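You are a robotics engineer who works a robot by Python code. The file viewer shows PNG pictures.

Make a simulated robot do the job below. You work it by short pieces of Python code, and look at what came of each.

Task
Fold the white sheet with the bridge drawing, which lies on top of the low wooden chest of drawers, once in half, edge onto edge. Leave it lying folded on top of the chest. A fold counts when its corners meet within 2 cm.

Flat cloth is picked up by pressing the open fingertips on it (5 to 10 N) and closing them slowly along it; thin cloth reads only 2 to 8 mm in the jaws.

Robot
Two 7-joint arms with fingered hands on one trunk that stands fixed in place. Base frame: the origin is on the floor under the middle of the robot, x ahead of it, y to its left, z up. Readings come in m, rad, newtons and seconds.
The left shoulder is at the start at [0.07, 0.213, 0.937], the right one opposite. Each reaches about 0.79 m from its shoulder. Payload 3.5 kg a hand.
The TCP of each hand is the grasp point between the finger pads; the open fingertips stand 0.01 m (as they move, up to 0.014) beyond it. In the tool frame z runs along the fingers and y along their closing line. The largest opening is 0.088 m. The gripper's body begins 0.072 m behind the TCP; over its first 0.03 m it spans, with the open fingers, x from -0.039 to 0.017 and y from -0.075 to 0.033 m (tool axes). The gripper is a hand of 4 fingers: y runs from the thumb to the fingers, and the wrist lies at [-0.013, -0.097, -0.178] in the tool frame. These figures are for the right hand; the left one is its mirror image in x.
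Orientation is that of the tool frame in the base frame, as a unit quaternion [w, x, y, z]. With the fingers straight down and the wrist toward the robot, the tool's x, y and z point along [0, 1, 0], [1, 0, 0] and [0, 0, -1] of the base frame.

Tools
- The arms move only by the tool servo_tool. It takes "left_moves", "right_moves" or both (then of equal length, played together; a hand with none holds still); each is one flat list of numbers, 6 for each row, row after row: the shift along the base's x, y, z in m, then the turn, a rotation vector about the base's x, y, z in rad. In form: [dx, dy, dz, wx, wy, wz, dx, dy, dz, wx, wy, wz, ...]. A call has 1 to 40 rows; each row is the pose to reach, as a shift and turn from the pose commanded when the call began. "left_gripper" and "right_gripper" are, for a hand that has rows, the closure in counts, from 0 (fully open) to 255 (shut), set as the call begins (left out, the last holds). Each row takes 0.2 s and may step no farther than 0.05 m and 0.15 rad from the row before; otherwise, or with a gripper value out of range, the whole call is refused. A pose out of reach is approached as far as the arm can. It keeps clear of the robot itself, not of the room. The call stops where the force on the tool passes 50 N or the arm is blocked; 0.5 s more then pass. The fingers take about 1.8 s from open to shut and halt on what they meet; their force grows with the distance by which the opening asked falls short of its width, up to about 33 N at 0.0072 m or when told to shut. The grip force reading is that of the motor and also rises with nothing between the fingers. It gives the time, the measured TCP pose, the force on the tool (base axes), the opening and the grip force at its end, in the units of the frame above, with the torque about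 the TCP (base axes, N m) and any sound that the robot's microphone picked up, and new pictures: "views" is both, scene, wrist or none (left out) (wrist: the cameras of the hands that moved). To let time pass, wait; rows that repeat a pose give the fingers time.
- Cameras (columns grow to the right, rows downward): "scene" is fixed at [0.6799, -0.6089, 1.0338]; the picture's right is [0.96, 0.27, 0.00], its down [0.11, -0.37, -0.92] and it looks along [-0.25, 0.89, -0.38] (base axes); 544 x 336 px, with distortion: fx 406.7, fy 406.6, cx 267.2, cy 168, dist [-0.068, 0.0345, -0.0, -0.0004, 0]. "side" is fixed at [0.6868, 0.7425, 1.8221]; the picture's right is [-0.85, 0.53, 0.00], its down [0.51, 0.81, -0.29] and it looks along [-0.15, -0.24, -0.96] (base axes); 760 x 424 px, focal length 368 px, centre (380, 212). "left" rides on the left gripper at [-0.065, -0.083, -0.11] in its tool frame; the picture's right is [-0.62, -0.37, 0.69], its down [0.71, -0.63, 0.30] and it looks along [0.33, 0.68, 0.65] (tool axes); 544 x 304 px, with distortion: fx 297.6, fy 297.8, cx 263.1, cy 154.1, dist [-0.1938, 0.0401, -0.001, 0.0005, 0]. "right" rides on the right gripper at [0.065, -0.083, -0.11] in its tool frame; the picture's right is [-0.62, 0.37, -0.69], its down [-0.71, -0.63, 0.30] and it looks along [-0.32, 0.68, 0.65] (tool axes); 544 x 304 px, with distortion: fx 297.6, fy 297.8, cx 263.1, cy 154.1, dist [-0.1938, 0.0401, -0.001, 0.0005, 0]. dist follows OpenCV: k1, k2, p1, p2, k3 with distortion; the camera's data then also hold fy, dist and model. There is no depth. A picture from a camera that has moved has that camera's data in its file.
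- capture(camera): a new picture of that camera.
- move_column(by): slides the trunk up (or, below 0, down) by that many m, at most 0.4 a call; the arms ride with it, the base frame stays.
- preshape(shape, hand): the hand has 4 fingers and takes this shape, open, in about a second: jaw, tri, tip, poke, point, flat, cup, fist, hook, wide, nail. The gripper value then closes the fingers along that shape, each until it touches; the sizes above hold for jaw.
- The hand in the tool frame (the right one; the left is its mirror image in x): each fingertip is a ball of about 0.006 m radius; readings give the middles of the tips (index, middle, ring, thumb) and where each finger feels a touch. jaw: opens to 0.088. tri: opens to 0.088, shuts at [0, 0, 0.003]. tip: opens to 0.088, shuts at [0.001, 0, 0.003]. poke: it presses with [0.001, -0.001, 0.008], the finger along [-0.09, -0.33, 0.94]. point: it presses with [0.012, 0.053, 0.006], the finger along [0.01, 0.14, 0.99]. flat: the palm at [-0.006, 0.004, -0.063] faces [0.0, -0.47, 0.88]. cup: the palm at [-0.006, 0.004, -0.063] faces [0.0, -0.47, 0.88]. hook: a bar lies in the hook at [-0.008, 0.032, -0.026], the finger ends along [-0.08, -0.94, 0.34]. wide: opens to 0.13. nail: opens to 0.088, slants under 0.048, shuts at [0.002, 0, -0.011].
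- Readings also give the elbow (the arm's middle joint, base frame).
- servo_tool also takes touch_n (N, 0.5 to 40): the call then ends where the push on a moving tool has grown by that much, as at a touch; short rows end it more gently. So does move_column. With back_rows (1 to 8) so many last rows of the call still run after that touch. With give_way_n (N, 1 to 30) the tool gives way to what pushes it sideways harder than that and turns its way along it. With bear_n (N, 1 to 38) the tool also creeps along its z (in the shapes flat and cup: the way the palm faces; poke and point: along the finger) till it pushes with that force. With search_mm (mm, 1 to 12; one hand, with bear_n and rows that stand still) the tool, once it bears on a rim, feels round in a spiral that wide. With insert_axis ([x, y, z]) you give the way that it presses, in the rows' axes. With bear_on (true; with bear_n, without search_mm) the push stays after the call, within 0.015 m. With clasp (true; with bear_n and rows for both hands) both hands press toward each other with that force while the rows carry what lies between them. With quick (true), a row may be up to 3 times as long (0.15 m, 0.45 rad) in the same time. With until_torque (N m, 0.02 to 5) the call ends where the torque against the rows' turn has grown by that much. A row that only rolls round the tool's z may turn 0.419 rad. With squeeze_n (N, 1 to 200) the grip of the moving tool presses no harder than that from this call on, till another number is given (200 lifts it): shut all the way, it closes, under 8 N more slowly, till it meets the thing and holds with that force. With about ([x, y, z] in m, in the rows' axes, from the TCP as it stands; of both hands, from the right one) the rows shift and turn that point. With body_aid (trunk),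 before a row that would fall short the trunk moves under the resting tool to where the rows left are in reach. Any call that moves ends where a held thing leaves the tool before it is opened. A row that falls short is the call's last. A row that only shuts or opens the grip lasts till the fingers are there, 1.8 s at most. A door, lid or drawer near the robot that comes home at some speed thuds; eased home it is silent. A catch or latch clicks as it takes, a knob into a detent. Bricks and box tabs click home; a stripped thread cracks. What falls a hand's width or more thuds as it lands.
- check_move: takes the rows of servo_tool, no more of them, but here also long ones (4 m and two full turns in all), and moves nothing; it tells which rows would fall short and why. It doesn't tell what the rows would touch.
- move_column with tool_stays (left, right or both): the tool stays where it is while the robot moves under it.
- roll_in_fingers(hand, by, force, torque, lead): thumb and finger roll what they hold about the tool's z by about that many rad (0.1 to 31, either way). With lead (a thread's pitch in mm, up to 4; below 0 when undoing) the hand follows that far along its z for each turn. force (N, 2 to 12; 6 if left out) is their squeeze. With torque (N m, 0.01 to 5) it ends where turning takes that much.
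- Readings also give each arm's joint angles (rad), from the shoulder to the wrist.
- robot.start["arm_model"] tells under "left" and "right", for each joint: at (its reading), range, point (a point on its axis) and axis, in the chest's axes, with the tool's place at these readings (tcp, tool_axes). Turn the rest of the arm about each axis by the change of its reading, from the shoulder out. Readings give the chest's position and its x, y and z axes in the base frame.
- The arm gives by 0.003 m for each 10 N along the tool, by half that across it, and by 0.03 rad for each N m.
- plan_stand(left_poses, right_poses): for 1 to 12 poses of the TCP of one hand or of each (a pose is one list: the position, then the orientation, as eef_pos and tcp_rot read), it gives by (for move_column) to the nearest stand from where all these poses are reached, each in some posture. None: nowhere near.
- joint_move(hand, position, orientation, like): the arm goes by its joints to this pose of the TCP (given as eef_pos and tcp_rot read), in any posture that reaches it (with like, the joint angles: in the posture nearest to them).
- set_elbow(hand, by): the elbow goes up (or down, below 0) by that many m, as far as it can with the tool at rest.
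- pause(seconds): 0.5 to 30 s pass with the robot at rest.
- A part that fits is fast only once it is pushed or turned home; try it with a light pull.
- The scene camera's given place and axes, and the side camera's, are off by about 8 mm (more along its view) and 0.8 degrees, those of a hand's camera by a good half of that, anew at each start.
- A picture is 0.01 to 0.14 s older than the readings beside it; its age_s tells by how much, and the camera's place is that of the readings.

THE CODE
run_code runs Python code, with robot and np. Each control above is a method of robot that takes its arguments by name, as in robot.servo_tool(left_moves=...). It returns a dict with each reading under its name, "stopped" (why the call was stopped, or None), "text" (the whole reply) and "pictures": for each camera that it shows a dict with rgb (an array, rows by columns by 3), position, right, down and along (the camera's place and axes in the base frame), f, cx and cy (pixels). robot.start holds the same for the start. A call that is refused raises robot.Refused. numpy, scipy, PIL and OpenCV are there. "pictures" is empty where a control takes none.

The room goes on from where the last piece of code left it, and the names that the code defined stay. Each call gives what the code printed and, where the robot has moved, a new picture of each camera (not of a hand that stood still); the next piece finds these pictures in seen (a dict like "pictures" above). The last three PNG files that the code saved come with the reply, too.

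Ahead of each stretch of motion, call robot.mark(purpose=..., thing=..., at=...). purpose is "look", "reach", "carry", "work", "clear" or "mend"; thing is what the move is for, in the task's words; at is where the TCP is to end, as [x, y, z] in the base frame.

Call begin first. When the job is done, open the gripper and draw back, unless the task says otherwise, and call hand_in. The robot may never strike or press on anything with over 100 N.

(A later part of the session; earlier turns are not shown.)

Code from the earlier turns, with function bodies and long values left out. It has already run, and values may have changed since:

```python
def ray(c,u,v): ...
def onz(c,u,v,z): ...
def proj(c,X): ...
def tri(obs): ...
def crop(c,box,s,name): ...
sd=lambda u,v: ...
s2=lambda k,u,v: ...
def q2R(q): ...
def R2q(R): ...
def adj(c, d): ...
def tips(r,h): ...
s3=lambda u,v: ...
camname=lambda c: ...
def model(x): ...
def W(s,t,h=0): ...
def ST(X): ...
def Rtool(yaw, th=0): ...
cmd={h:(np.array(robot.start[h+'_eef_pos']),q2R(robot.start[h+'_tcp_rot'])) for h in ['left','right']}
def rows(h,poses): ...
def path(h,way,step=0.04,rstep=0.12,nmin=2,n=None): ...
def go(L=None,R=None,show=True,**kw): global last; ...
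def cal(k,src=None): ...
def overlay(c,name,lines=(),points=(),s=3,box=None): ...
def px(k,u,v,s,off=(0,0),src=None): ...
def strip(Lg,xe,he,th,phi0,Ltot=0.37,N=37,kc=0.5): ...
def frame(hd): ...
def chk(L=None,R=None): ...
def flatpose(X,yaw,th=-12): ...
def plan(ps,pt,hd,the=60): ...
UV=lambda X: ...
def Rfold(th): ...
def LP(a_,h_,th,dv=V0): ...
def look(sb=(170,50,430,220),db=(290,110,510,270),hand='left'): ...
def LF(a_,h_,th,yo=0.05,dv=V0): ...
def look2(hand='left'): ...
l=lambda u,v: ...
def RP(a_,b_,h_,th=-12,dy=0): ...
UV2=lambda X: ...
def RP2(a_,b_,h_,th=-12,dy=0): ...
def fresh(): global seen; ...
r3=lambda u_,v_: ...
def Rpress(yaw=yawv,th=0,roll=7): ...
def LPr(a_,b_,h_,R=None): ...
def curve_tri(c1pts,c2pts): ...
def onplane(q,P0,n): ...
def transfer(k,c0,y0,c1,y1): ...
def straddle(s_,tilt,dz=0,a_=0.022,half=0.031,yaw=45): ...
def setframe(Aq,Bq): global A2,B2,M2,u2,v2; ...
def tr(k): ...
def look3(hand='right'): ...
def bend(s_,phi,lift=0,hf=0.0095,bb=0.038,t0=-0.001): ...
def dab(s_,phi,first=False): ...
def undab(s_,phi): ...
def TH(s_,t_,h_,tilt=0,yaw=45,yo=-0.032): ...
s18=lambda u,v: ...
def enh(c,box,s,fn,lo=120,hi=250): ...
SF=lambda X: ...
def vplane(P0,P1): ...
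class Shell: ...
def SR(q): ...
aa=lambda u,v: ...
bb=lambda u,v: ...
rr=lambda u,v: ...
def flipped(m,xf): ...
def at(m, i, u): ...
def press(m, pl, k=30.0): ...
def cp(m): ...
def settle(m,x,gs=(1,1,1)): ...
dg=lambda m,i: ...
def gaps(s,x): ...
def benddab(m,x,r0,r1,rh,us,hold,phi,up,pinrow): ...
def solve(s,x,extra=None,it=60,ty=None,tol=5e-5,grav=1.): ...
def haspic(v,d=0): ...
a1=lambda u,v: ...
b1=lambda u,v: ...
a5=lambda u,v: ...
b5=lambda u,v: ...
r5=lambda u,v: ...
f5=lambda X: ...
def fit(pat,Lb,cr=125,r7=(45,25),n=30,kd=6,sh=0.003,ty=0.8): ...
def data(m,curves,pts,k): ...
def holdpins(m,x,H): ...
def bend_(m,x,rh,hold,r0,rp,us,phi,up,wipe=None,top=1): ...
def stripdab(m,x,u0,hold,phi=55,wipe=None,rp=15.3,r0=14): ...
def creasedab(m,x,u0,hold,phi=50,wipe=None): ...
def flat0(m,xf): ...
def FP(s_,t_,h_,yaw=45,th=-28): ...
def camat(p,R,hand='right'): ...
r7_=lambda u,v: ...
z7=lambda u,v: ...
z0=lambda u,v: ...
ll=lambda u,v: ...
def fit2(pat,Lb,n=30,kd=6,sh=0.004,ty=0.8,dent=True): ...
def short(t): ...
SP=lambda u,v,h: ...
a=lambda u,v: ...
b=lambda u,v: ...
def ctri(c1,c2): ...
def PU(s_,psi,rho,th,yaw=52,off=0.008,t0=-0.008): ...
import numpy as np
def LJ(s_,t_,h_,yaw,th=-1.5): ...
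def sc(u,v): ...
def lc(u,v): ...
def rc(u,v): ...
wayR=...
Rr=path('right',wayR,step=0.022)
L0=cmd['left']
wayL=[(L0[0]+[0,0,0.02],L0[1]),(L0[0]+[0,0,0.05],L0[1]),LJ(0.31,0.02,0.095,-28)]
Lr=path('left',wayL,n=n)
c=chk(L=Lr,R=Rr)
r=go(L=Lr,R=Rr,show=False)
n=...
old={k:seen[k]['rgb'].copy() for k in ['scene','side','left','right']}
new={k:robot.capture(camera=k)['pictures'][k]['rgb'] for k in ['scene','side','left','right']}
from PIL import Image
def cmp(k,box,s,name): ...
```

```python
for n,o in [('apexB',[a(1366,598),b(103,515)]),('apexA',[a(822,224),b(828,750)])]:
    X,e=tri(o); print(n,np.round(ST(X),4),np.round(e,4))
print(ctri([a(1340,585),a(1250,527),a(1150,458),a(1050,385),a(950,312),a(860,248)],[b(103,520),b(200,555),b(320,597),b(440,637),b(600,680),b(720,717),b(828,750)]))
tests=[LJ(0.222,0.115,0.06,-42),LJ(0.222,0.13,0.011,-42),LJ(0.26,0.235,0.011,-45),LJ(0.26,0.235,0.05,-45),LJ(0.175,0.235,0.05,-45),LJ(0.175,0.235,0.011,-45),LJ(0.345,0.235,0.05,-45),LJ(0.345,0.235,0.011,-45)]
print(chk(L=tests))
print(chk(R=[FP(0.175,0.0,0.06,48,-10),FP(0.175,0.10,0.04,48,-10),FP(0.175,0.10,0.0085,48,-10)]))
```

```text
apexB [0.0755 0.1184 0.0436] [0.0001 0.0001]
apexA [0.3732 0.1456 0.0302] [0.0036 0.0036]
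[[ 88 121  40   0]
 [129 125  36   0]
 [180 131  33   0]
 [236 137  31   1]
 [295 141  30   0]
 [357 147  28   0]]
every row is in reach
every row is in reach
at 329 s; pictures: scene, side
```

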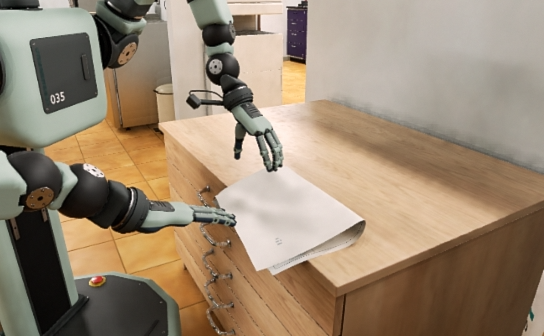

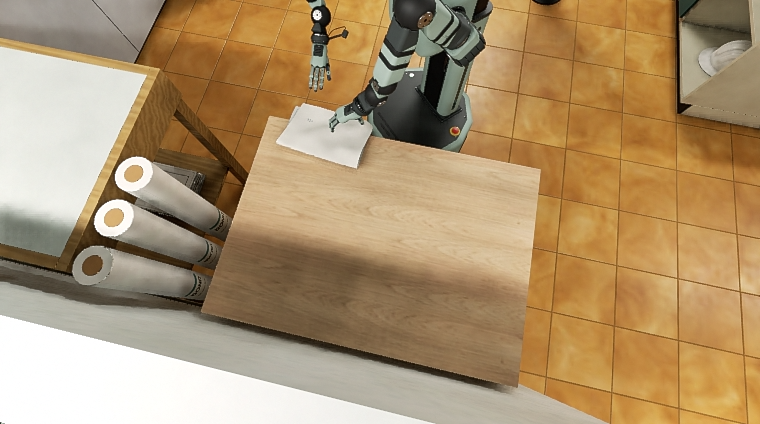

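```python
way=[LJ(0.26,0.08,0.085,-42),LJ(0.222,0.114,0.062,-50)]
Lr=path('left',way,step=0.025)
sv=cmd['left']; cmd['left']=way[-1]
way2=[LJ(0.222,0.117,0.044,-50),LJ(0.221,0.125,0.031,-49),LJ(0.220,0.130,0.020,-48),LJ(0.220,0.131,0.0135,-48)]
Lr+=path('left',way2,step=0.006); cmd['left']=sv
c=chk(L=Lr); print(c,len(Lr)); assert 'every row' in c
robot.mark(purpose='work',thing='white sheet with the bridge drawing',at=[float(x) for x in way2[-1][0]])
r=go(L=Lr,show=False)
r=go(L=[cmd['left']]*7,bear_n=4,insert_axis=[0,0,-1],bear_on=True,show=False)
print(np.round([ST(x) for x in tips(r,'left')],4), r['stopped'], r['left_ft_force'])
fresh(); look3('left')
```

```text
every row is in reach 18
[[0.1727 0.1226 0.0098]
 [0.1708 0.1363 0.0089]
 [0.1682 0.1502 0.0118]
 [0.2708 0.133  0.0086]] None [-0.7, -0.1, 4.0]
at 335 s; pictures: scene, left, side, v1.png, v2.png, v_hand.png
```

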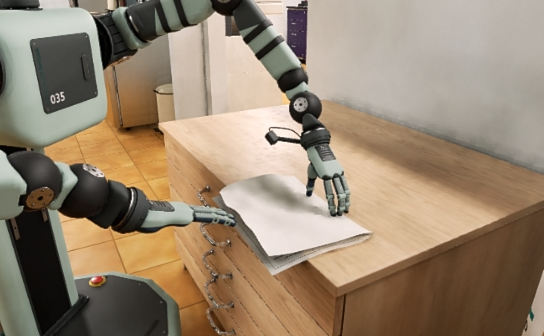

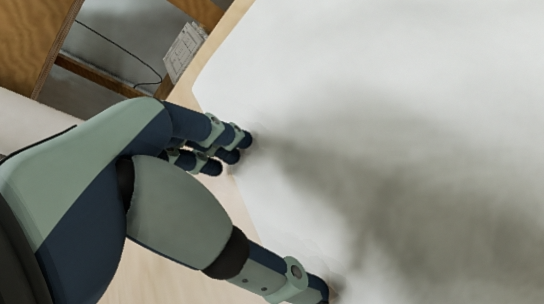

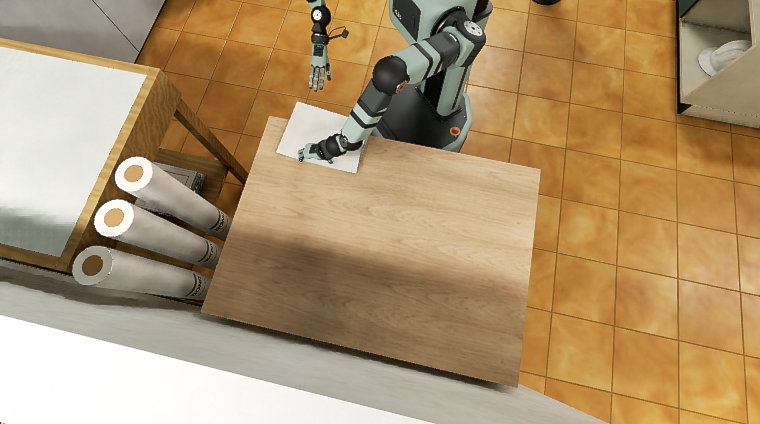

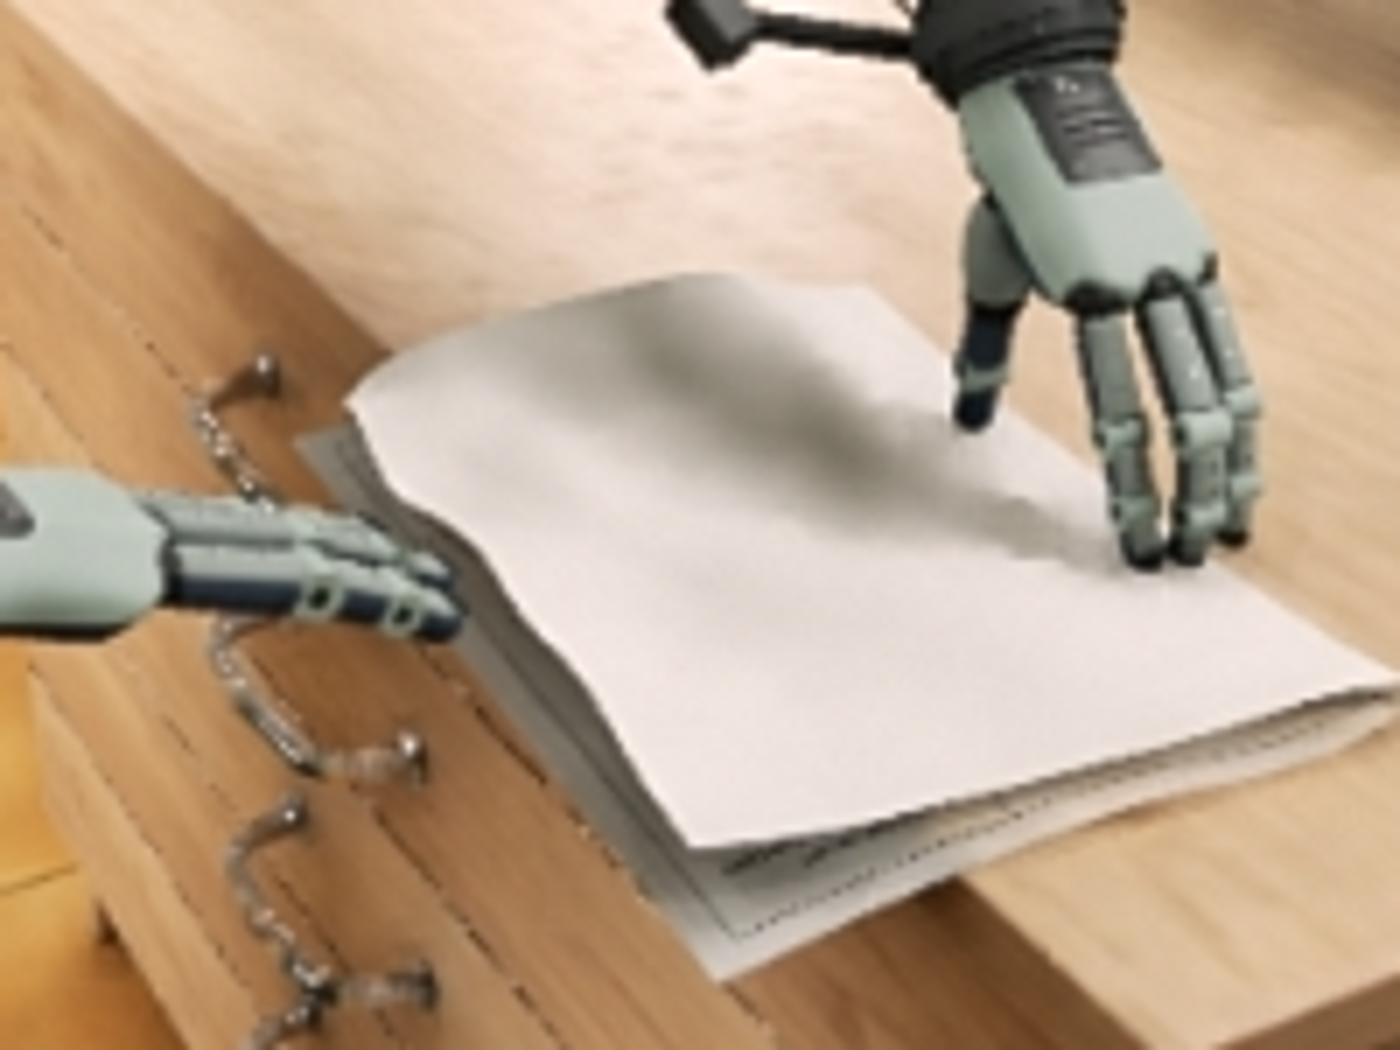

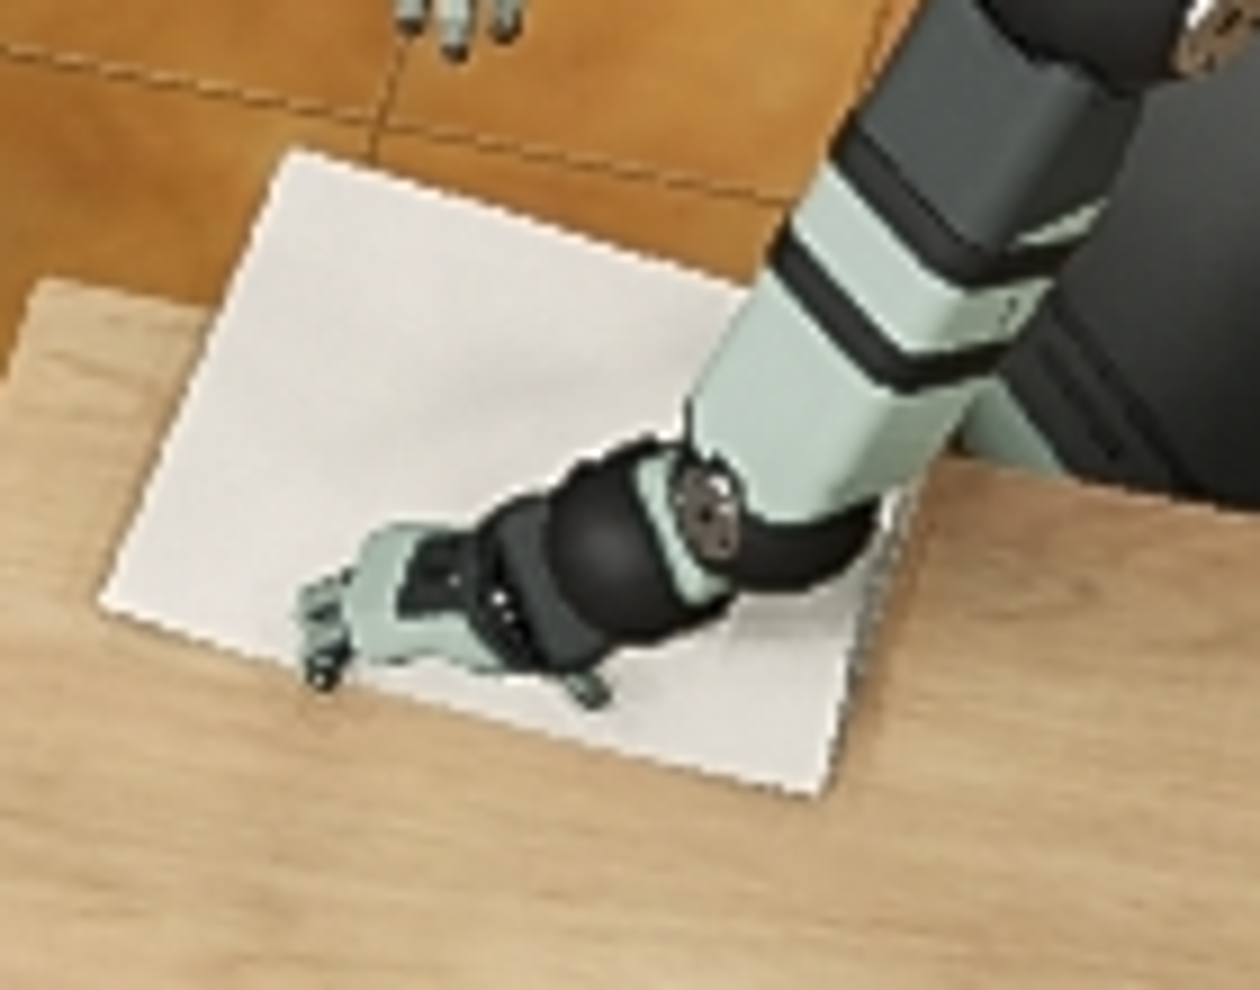

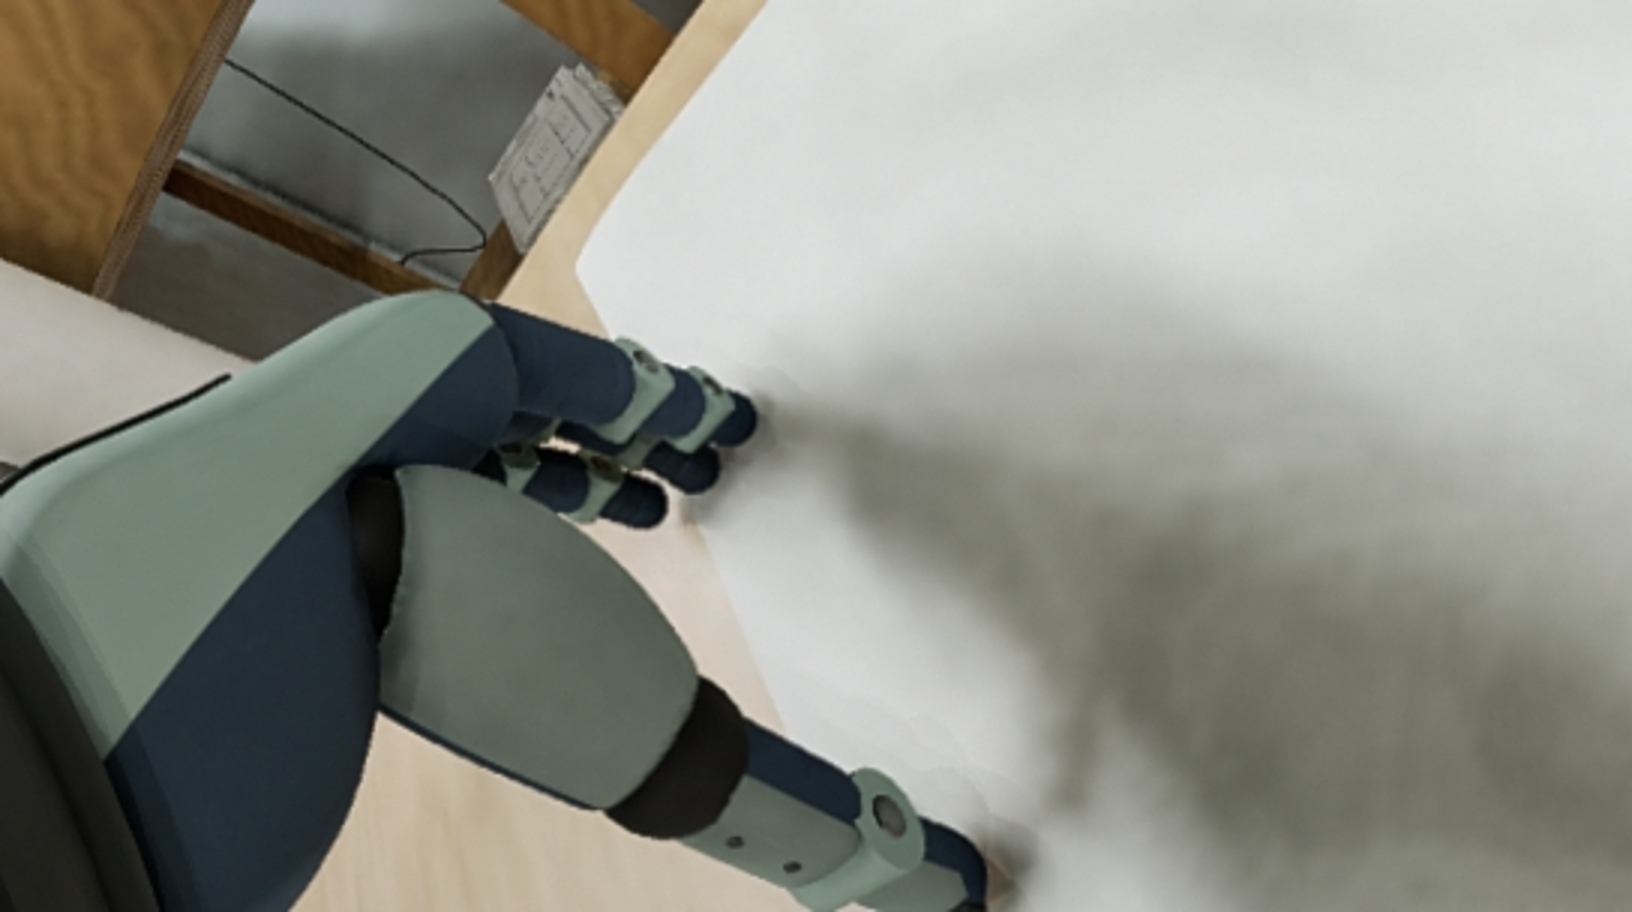

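```python
P0=ST(cmd['left'][0]); print(P0)
way=[LJ(0.255,0.232,P0[2],-45)]
Lr=path('left',way,step=0.009)
c=chk(L=Lr); print(c,len(Lr)); assert 'every row' in c
robot.mark(purpose='carry',thing='white sheet with the bridge drawing',at=[float(x) for x in way[-1][0]])
r=go(L=Lr,bear_n=3.5,insert_axis=[0,0,-1],bear_on=True,show=False)
print(np.round([ST(x) for x in tips(r,'left')],4), r['stopped'], r['left_ft_force'])
SB=(200,120,420,280); DB=(255,100,405,215)
fresh(); 
crop(seen['scene'],SB,6,'v1.png'); crop(seen['side'],DB,8,'v2.png')
def a(u,v): return px('scene',u,v,6,SB[:2])
def b(u,v): return px('side',u,v,8,DB[:2])
def look2(hand=None):
    crop(seen['scene'],SB,6,'v1.png'); crop(seen['side'],DB,8,'v2.png')
    if hand: crop(seen[hand],(0,0,544,304),3,'v_hand.png')
look2('right')
```

```text
[0.22097087 0.13017836 0.0107    ]
every row is in reach 15
[[0.2051 0.2263 0.0092]
 [0.2036 0.2405 0.0078]
 [0.2022 0.2541 0.0113]
 [0.3003 0.2303 0.0081]] None [-0.9, -1.2, 3.6]
at 339 s; pictures: scene, left, side, v1.png, v2.png, v_hand.png
```

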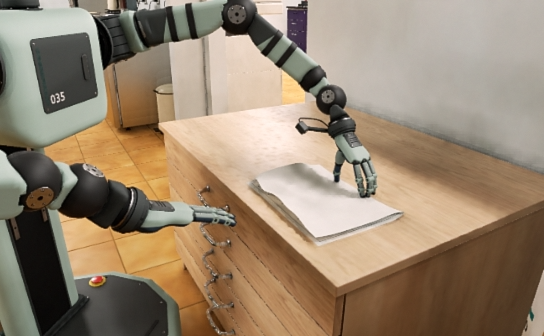

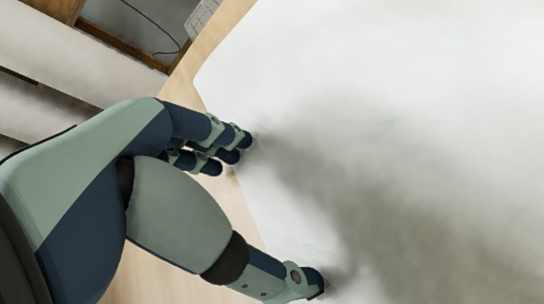

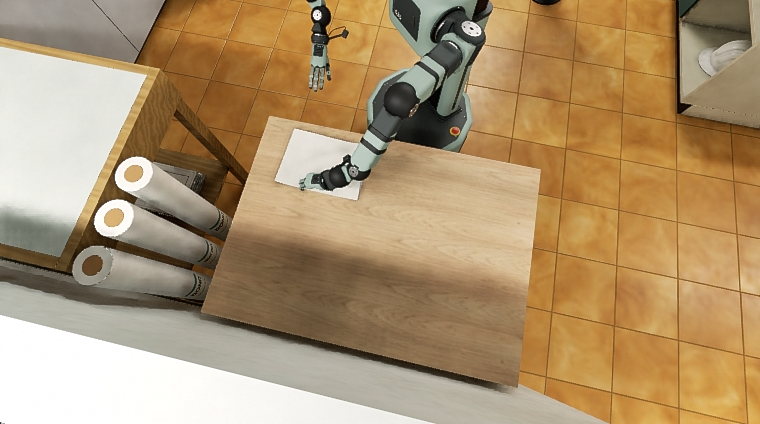

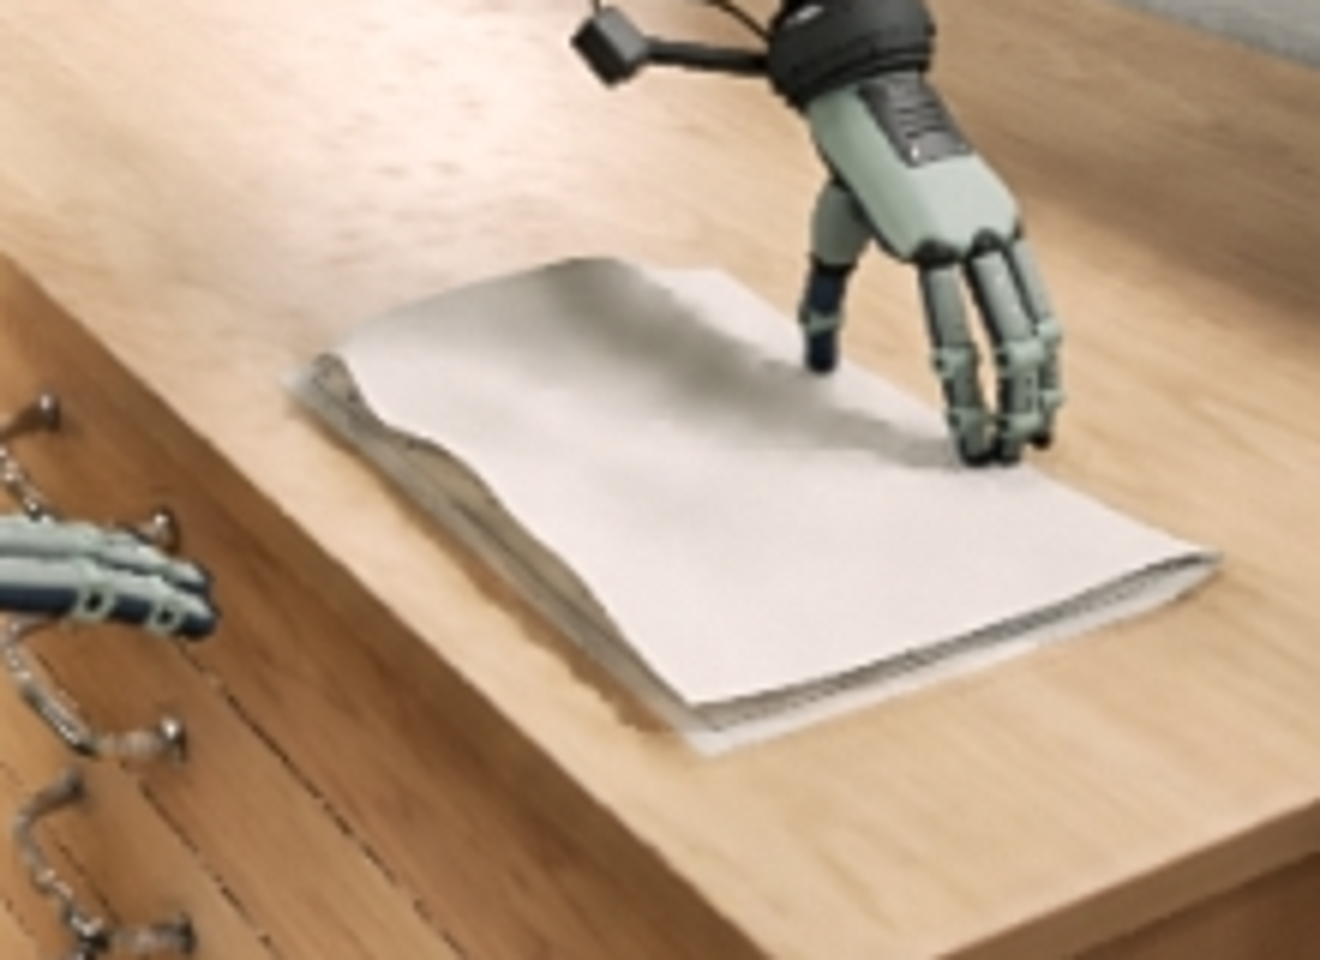

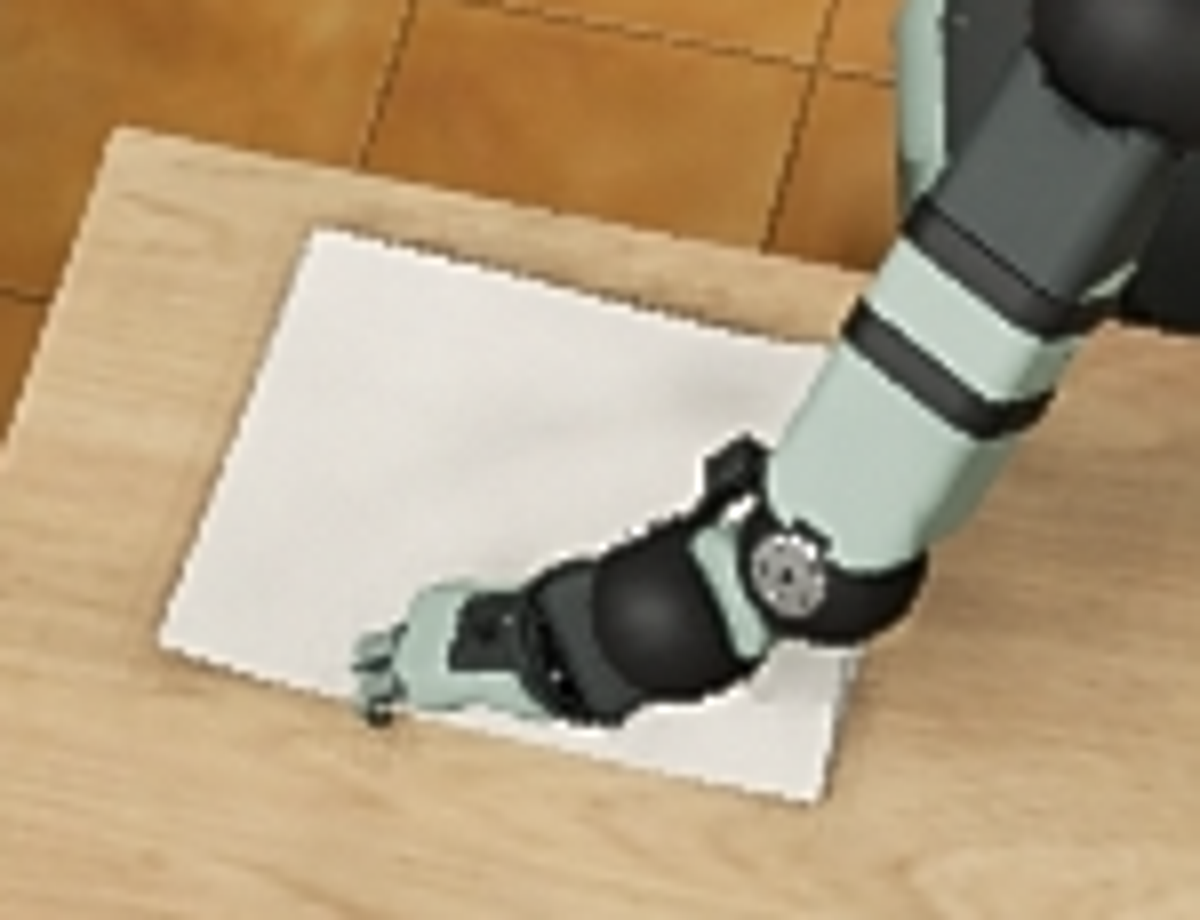

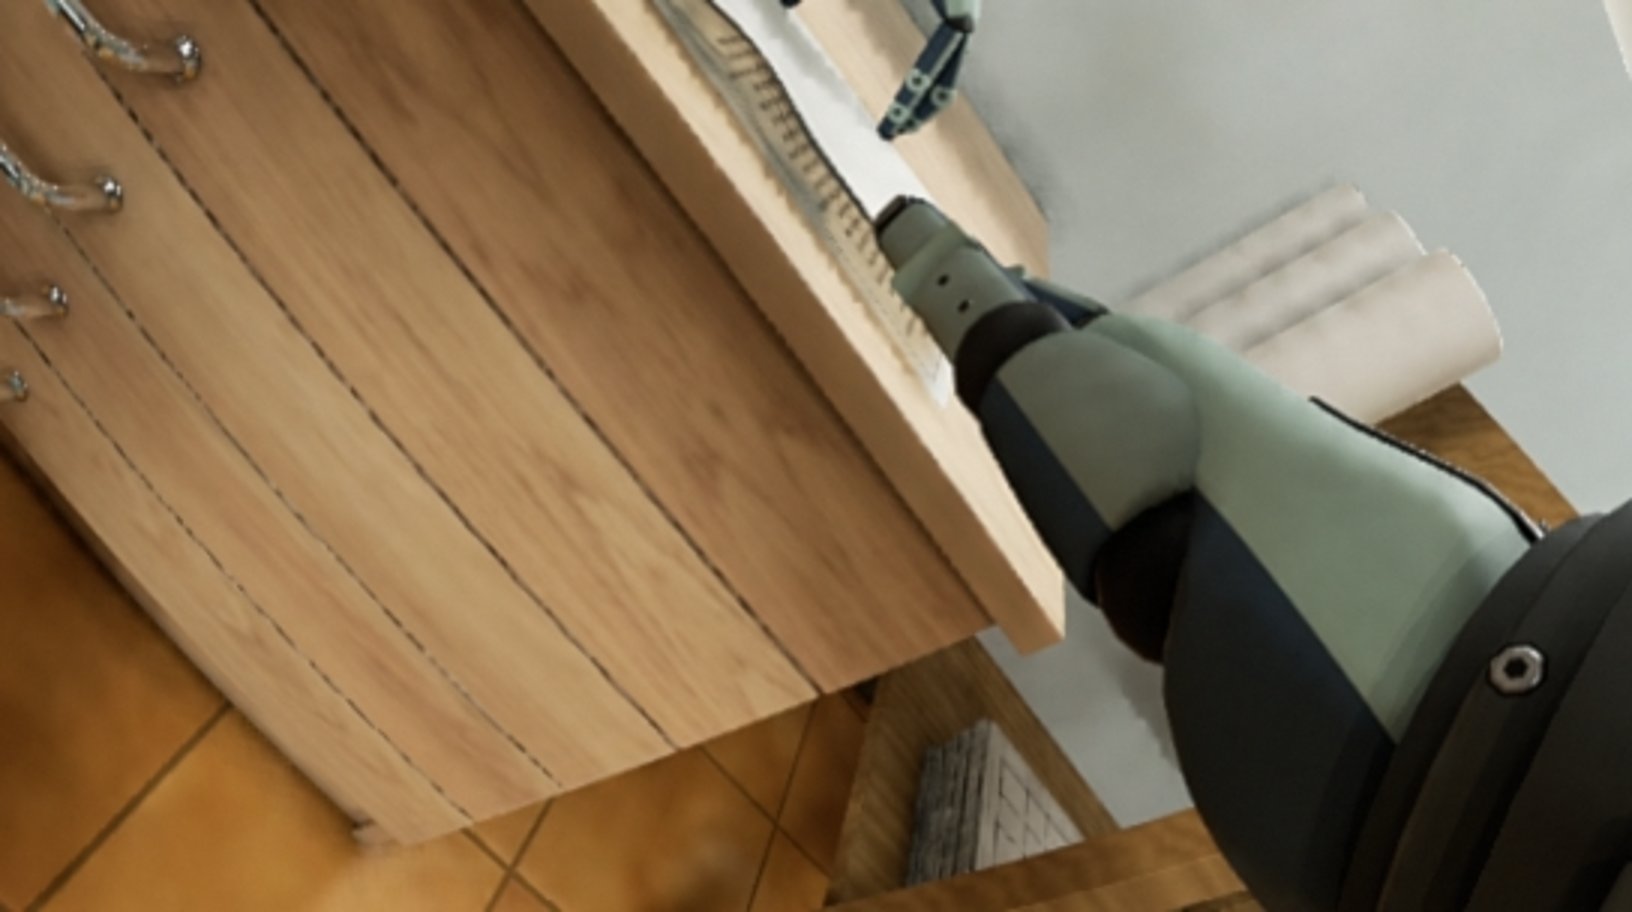

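```python
cs=seen['scene']
def onh(q,h): return ST(onplane(q,W(0,0,h),np.array([0,0,1.])))
print('B',np.round(onh(a(705,756),0.001),4),'A',np.round(onh(a(279,380),0.001),4))
X,e=tri([a(693,703),b(314,229)]); print('C',np.round(ST(X),4),e)
X,e=tri([a(1226,554),b(160,642)]); print('creaseB',np.round(ST(X),4),e)
X,e=tri([a(720,270),b(820,800)]); print('creaseA',np.round(ST(X),4),e)
way=[FP(0.168,0.0,0.065,48,-11),FP(0.168,0.075,0.05,47,-10),FP(0.168,0.092,0.035,47,-10)]
Rr=path('right',way,step=0.028)
sv=cmd['right']; cmd['right']=way[-1]
Rr+=path('right',[FP(0.168,0.094,0.0115,47,-10)],step=0.006); cmd['right']=sv
c=chk(R=Rr); print(c,len(Rr)); assert 'every row' in c
robot.mark(purpose='reach',thing='white sheet with the bridge drawing',at=[float(x) for x in Rr[-1][0]])
r=go(R=Rr,show=False)
print(np.round([ST(x) for x in tips(r,'right')],4), r['stopped'], r['right_ft_force'])
fresh(); look2('right')
```

```text
B [0.1029 0.0373 0.001 ] A [0.3986 0.0446 0.001 ]
C [0.1106 0.0388 0.0144] [np.float64(0.001), np.float64(0.001)]
creaseB [0.1001 0.2463 0.0124] [np.float64(0.0006), np.float64(0.0006)]
creaseA [0.3958 0.2537 0.0064] [np.float64(0.001), np.float64(0.001)]
every row is in reach 14
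[[0.1905 0.0849 0.0144]
 [0.1721 0.0922 0.0102]
 [0.1533 0.0859 0.0124]
 [0.2131 0.0453 0.0256]] None [-0.5, 0.1, -0.3]
at 344 s; pictures: scene, right, side, v1.png, v2.png, v_hand.png
```

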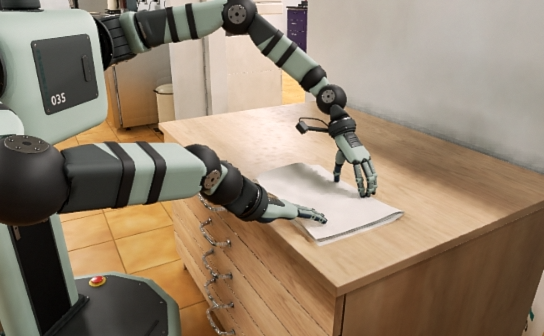

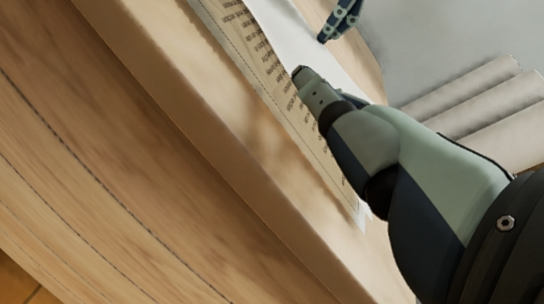

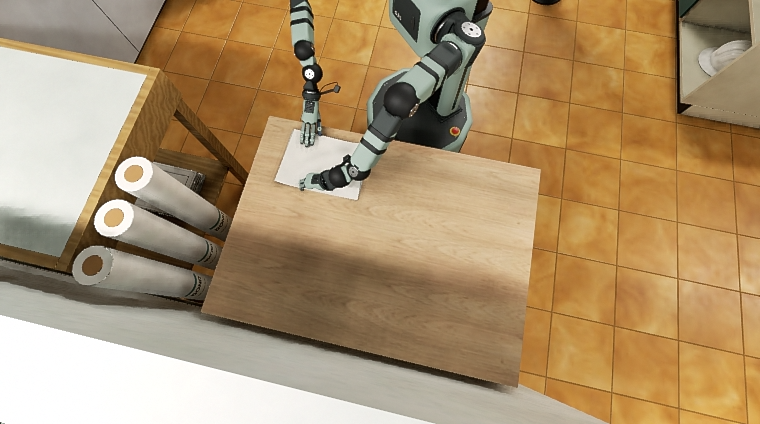

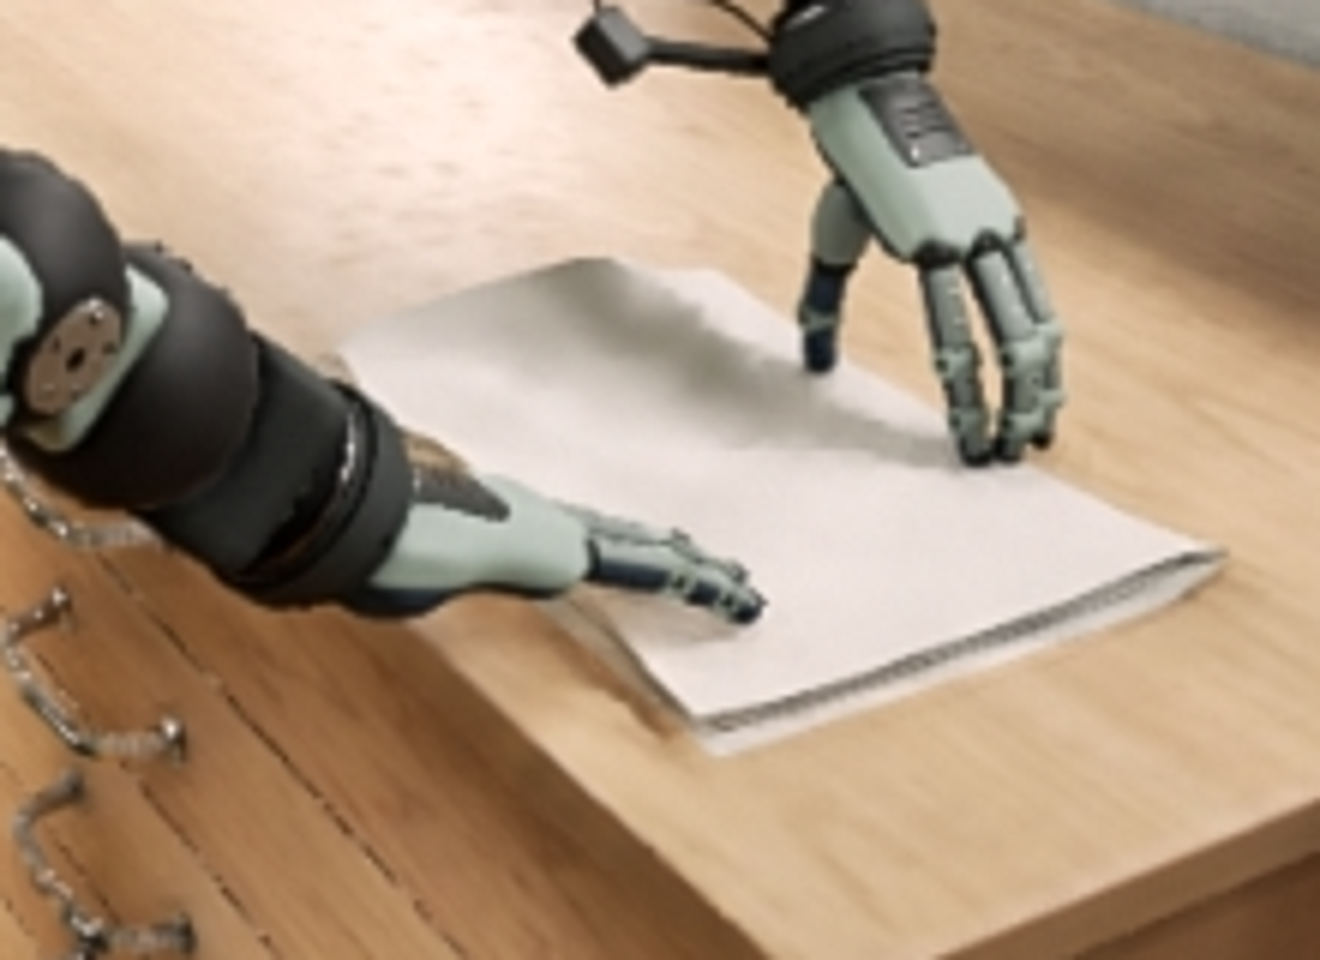

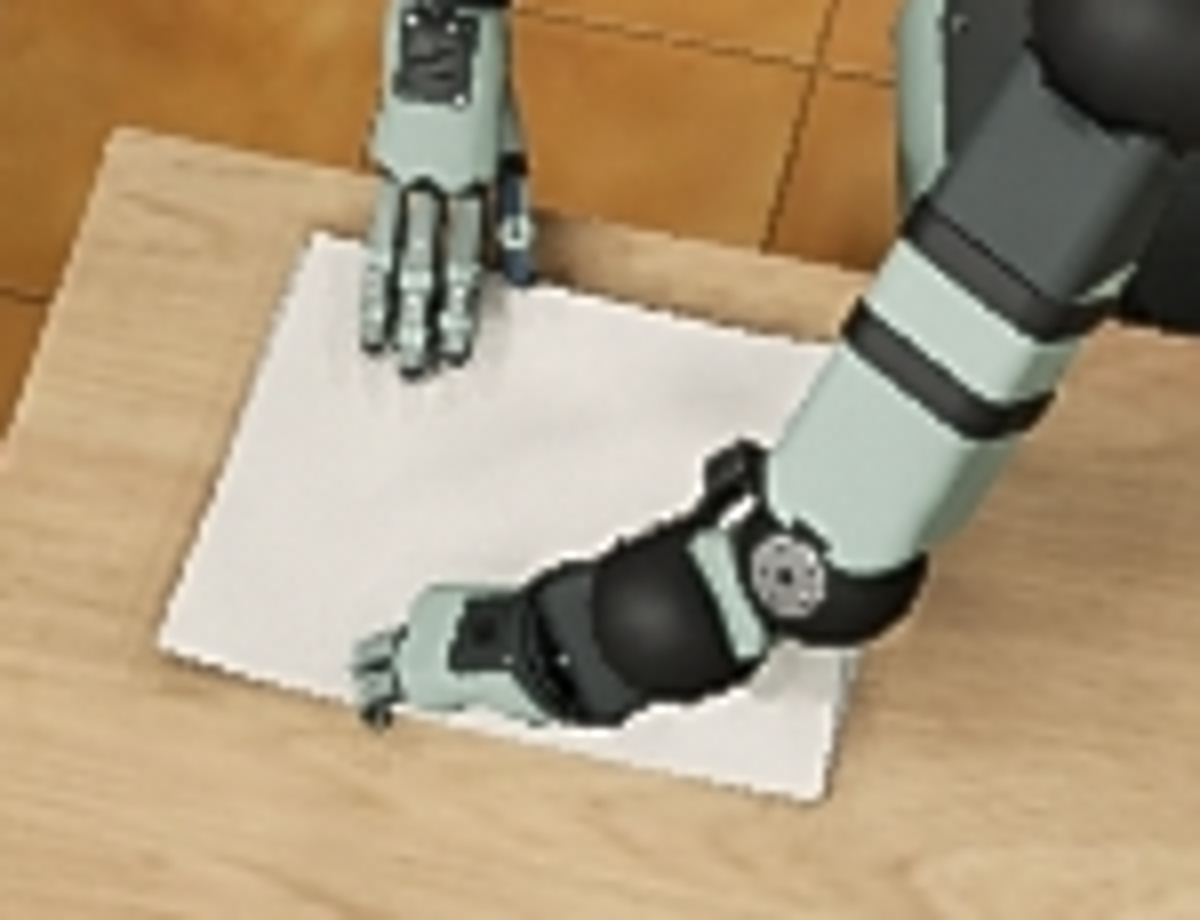

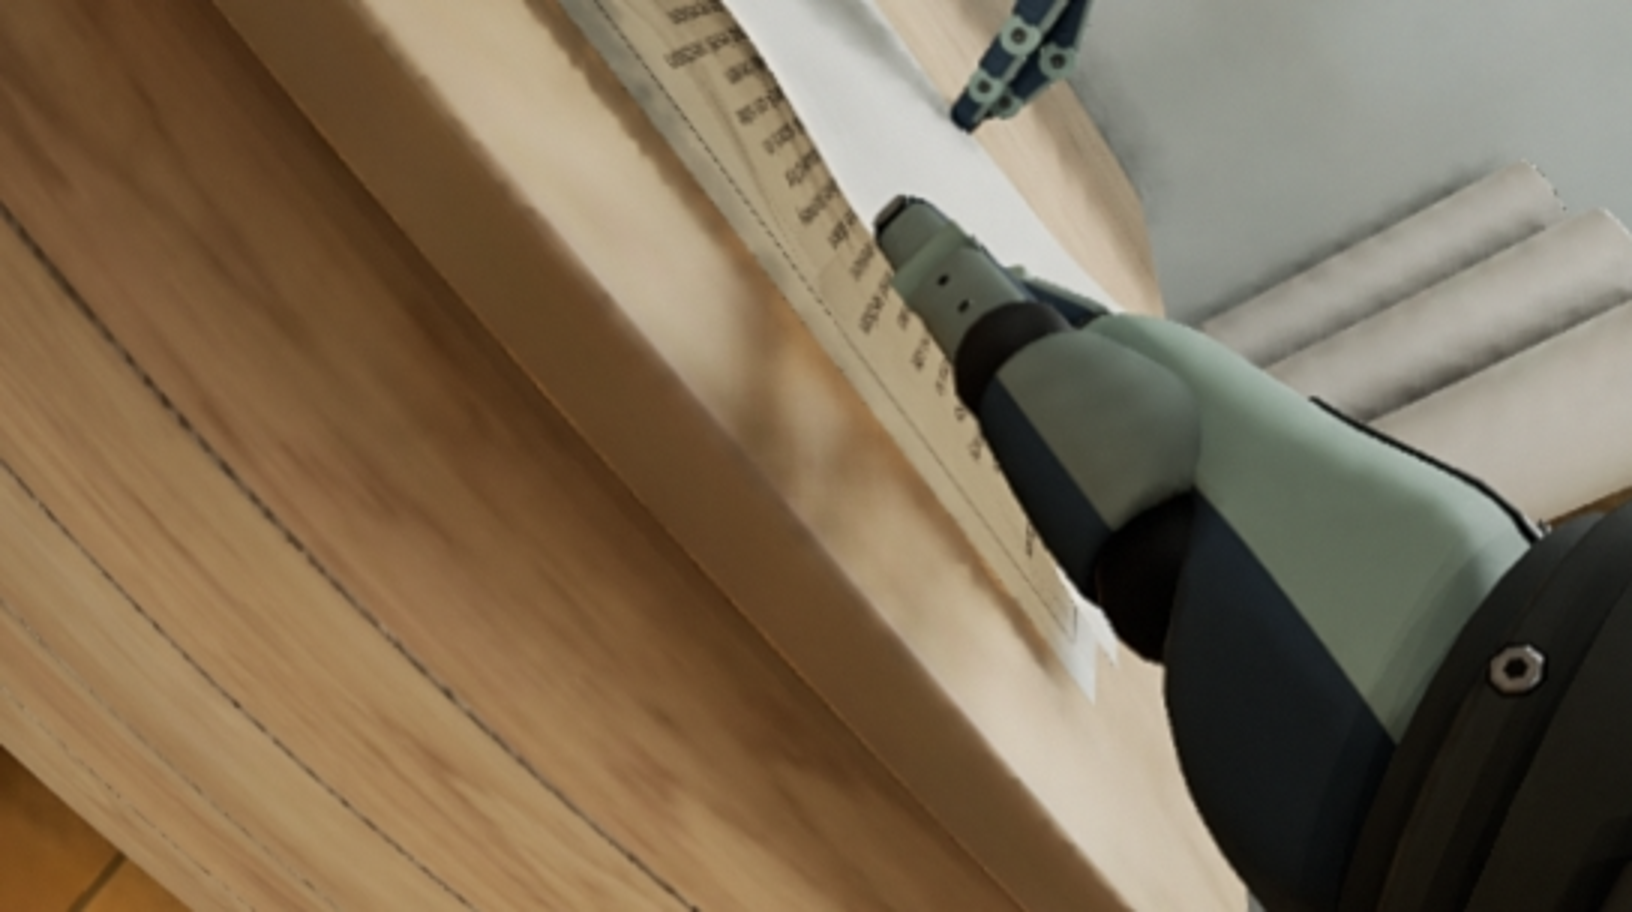

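```python
robot.mark(purpose='work',thing='white sheet with the bridge drawing',at=[float(x) for x in FP(0.168,0.094,0.008,47,-10)[0]])
r=go(R=[cmd['right']]*7,bear_n=2,insert_axis=[0,0,-1],bear_on=True,show=False)
print(np.round([ST(x) for x in tips(r,'right')],4), r['stopped'], r['right_ft_force'])
way=[LJ(0.254,0.231,0.02,-45),LJ(0.254,0.227,0.035,-45),LJ(0.254,0.222,0.055,-45)]
Lr=path('left',way,step=0.005)
sv=cmd['left']; cmd['left']=way[-1]
way2=[LJ(0.29,0.19,0.10,-42),LJ(0.36,0.14,0.13,-38)]
Lr+=path('left',way2,step=0.025); cmd['left']=sv
c=chk(L=Lr); print(c,len(Lr)); assert 'every row' in c
robot.mark(purpose='clear',thing='white sheet with the bridge drawing',at=[float(x) for x in way2[-1][0]])
r=go(L=Lr,show=False)
print(np.round([ST(x) for x in tips(r,'right')],4), r['stopped'], r['right_ft_force'])
fresh(); look2('left')
```

```text
[[0.1915 0.0847 0.0106]
 [0.1725 0.0927 0.007 ]
 [0.1543 0.0857 0.0087]
 [0.2141 0.0451 0.0216]] None [0.1, -0.2, 1.7]
every row is in reach 20
[[0.1911 0.0842 0.012 ]
 [0.1733 0.0917 0.0074]
 [0.1539 0.0853 0.0101]
 [0.2137 0.0446 0.0229]] None [-0.1, -0.3, 1.9]
at 351 s; pictures: scene, right, left, side, v1.png, v2.png, v_hand.png
```

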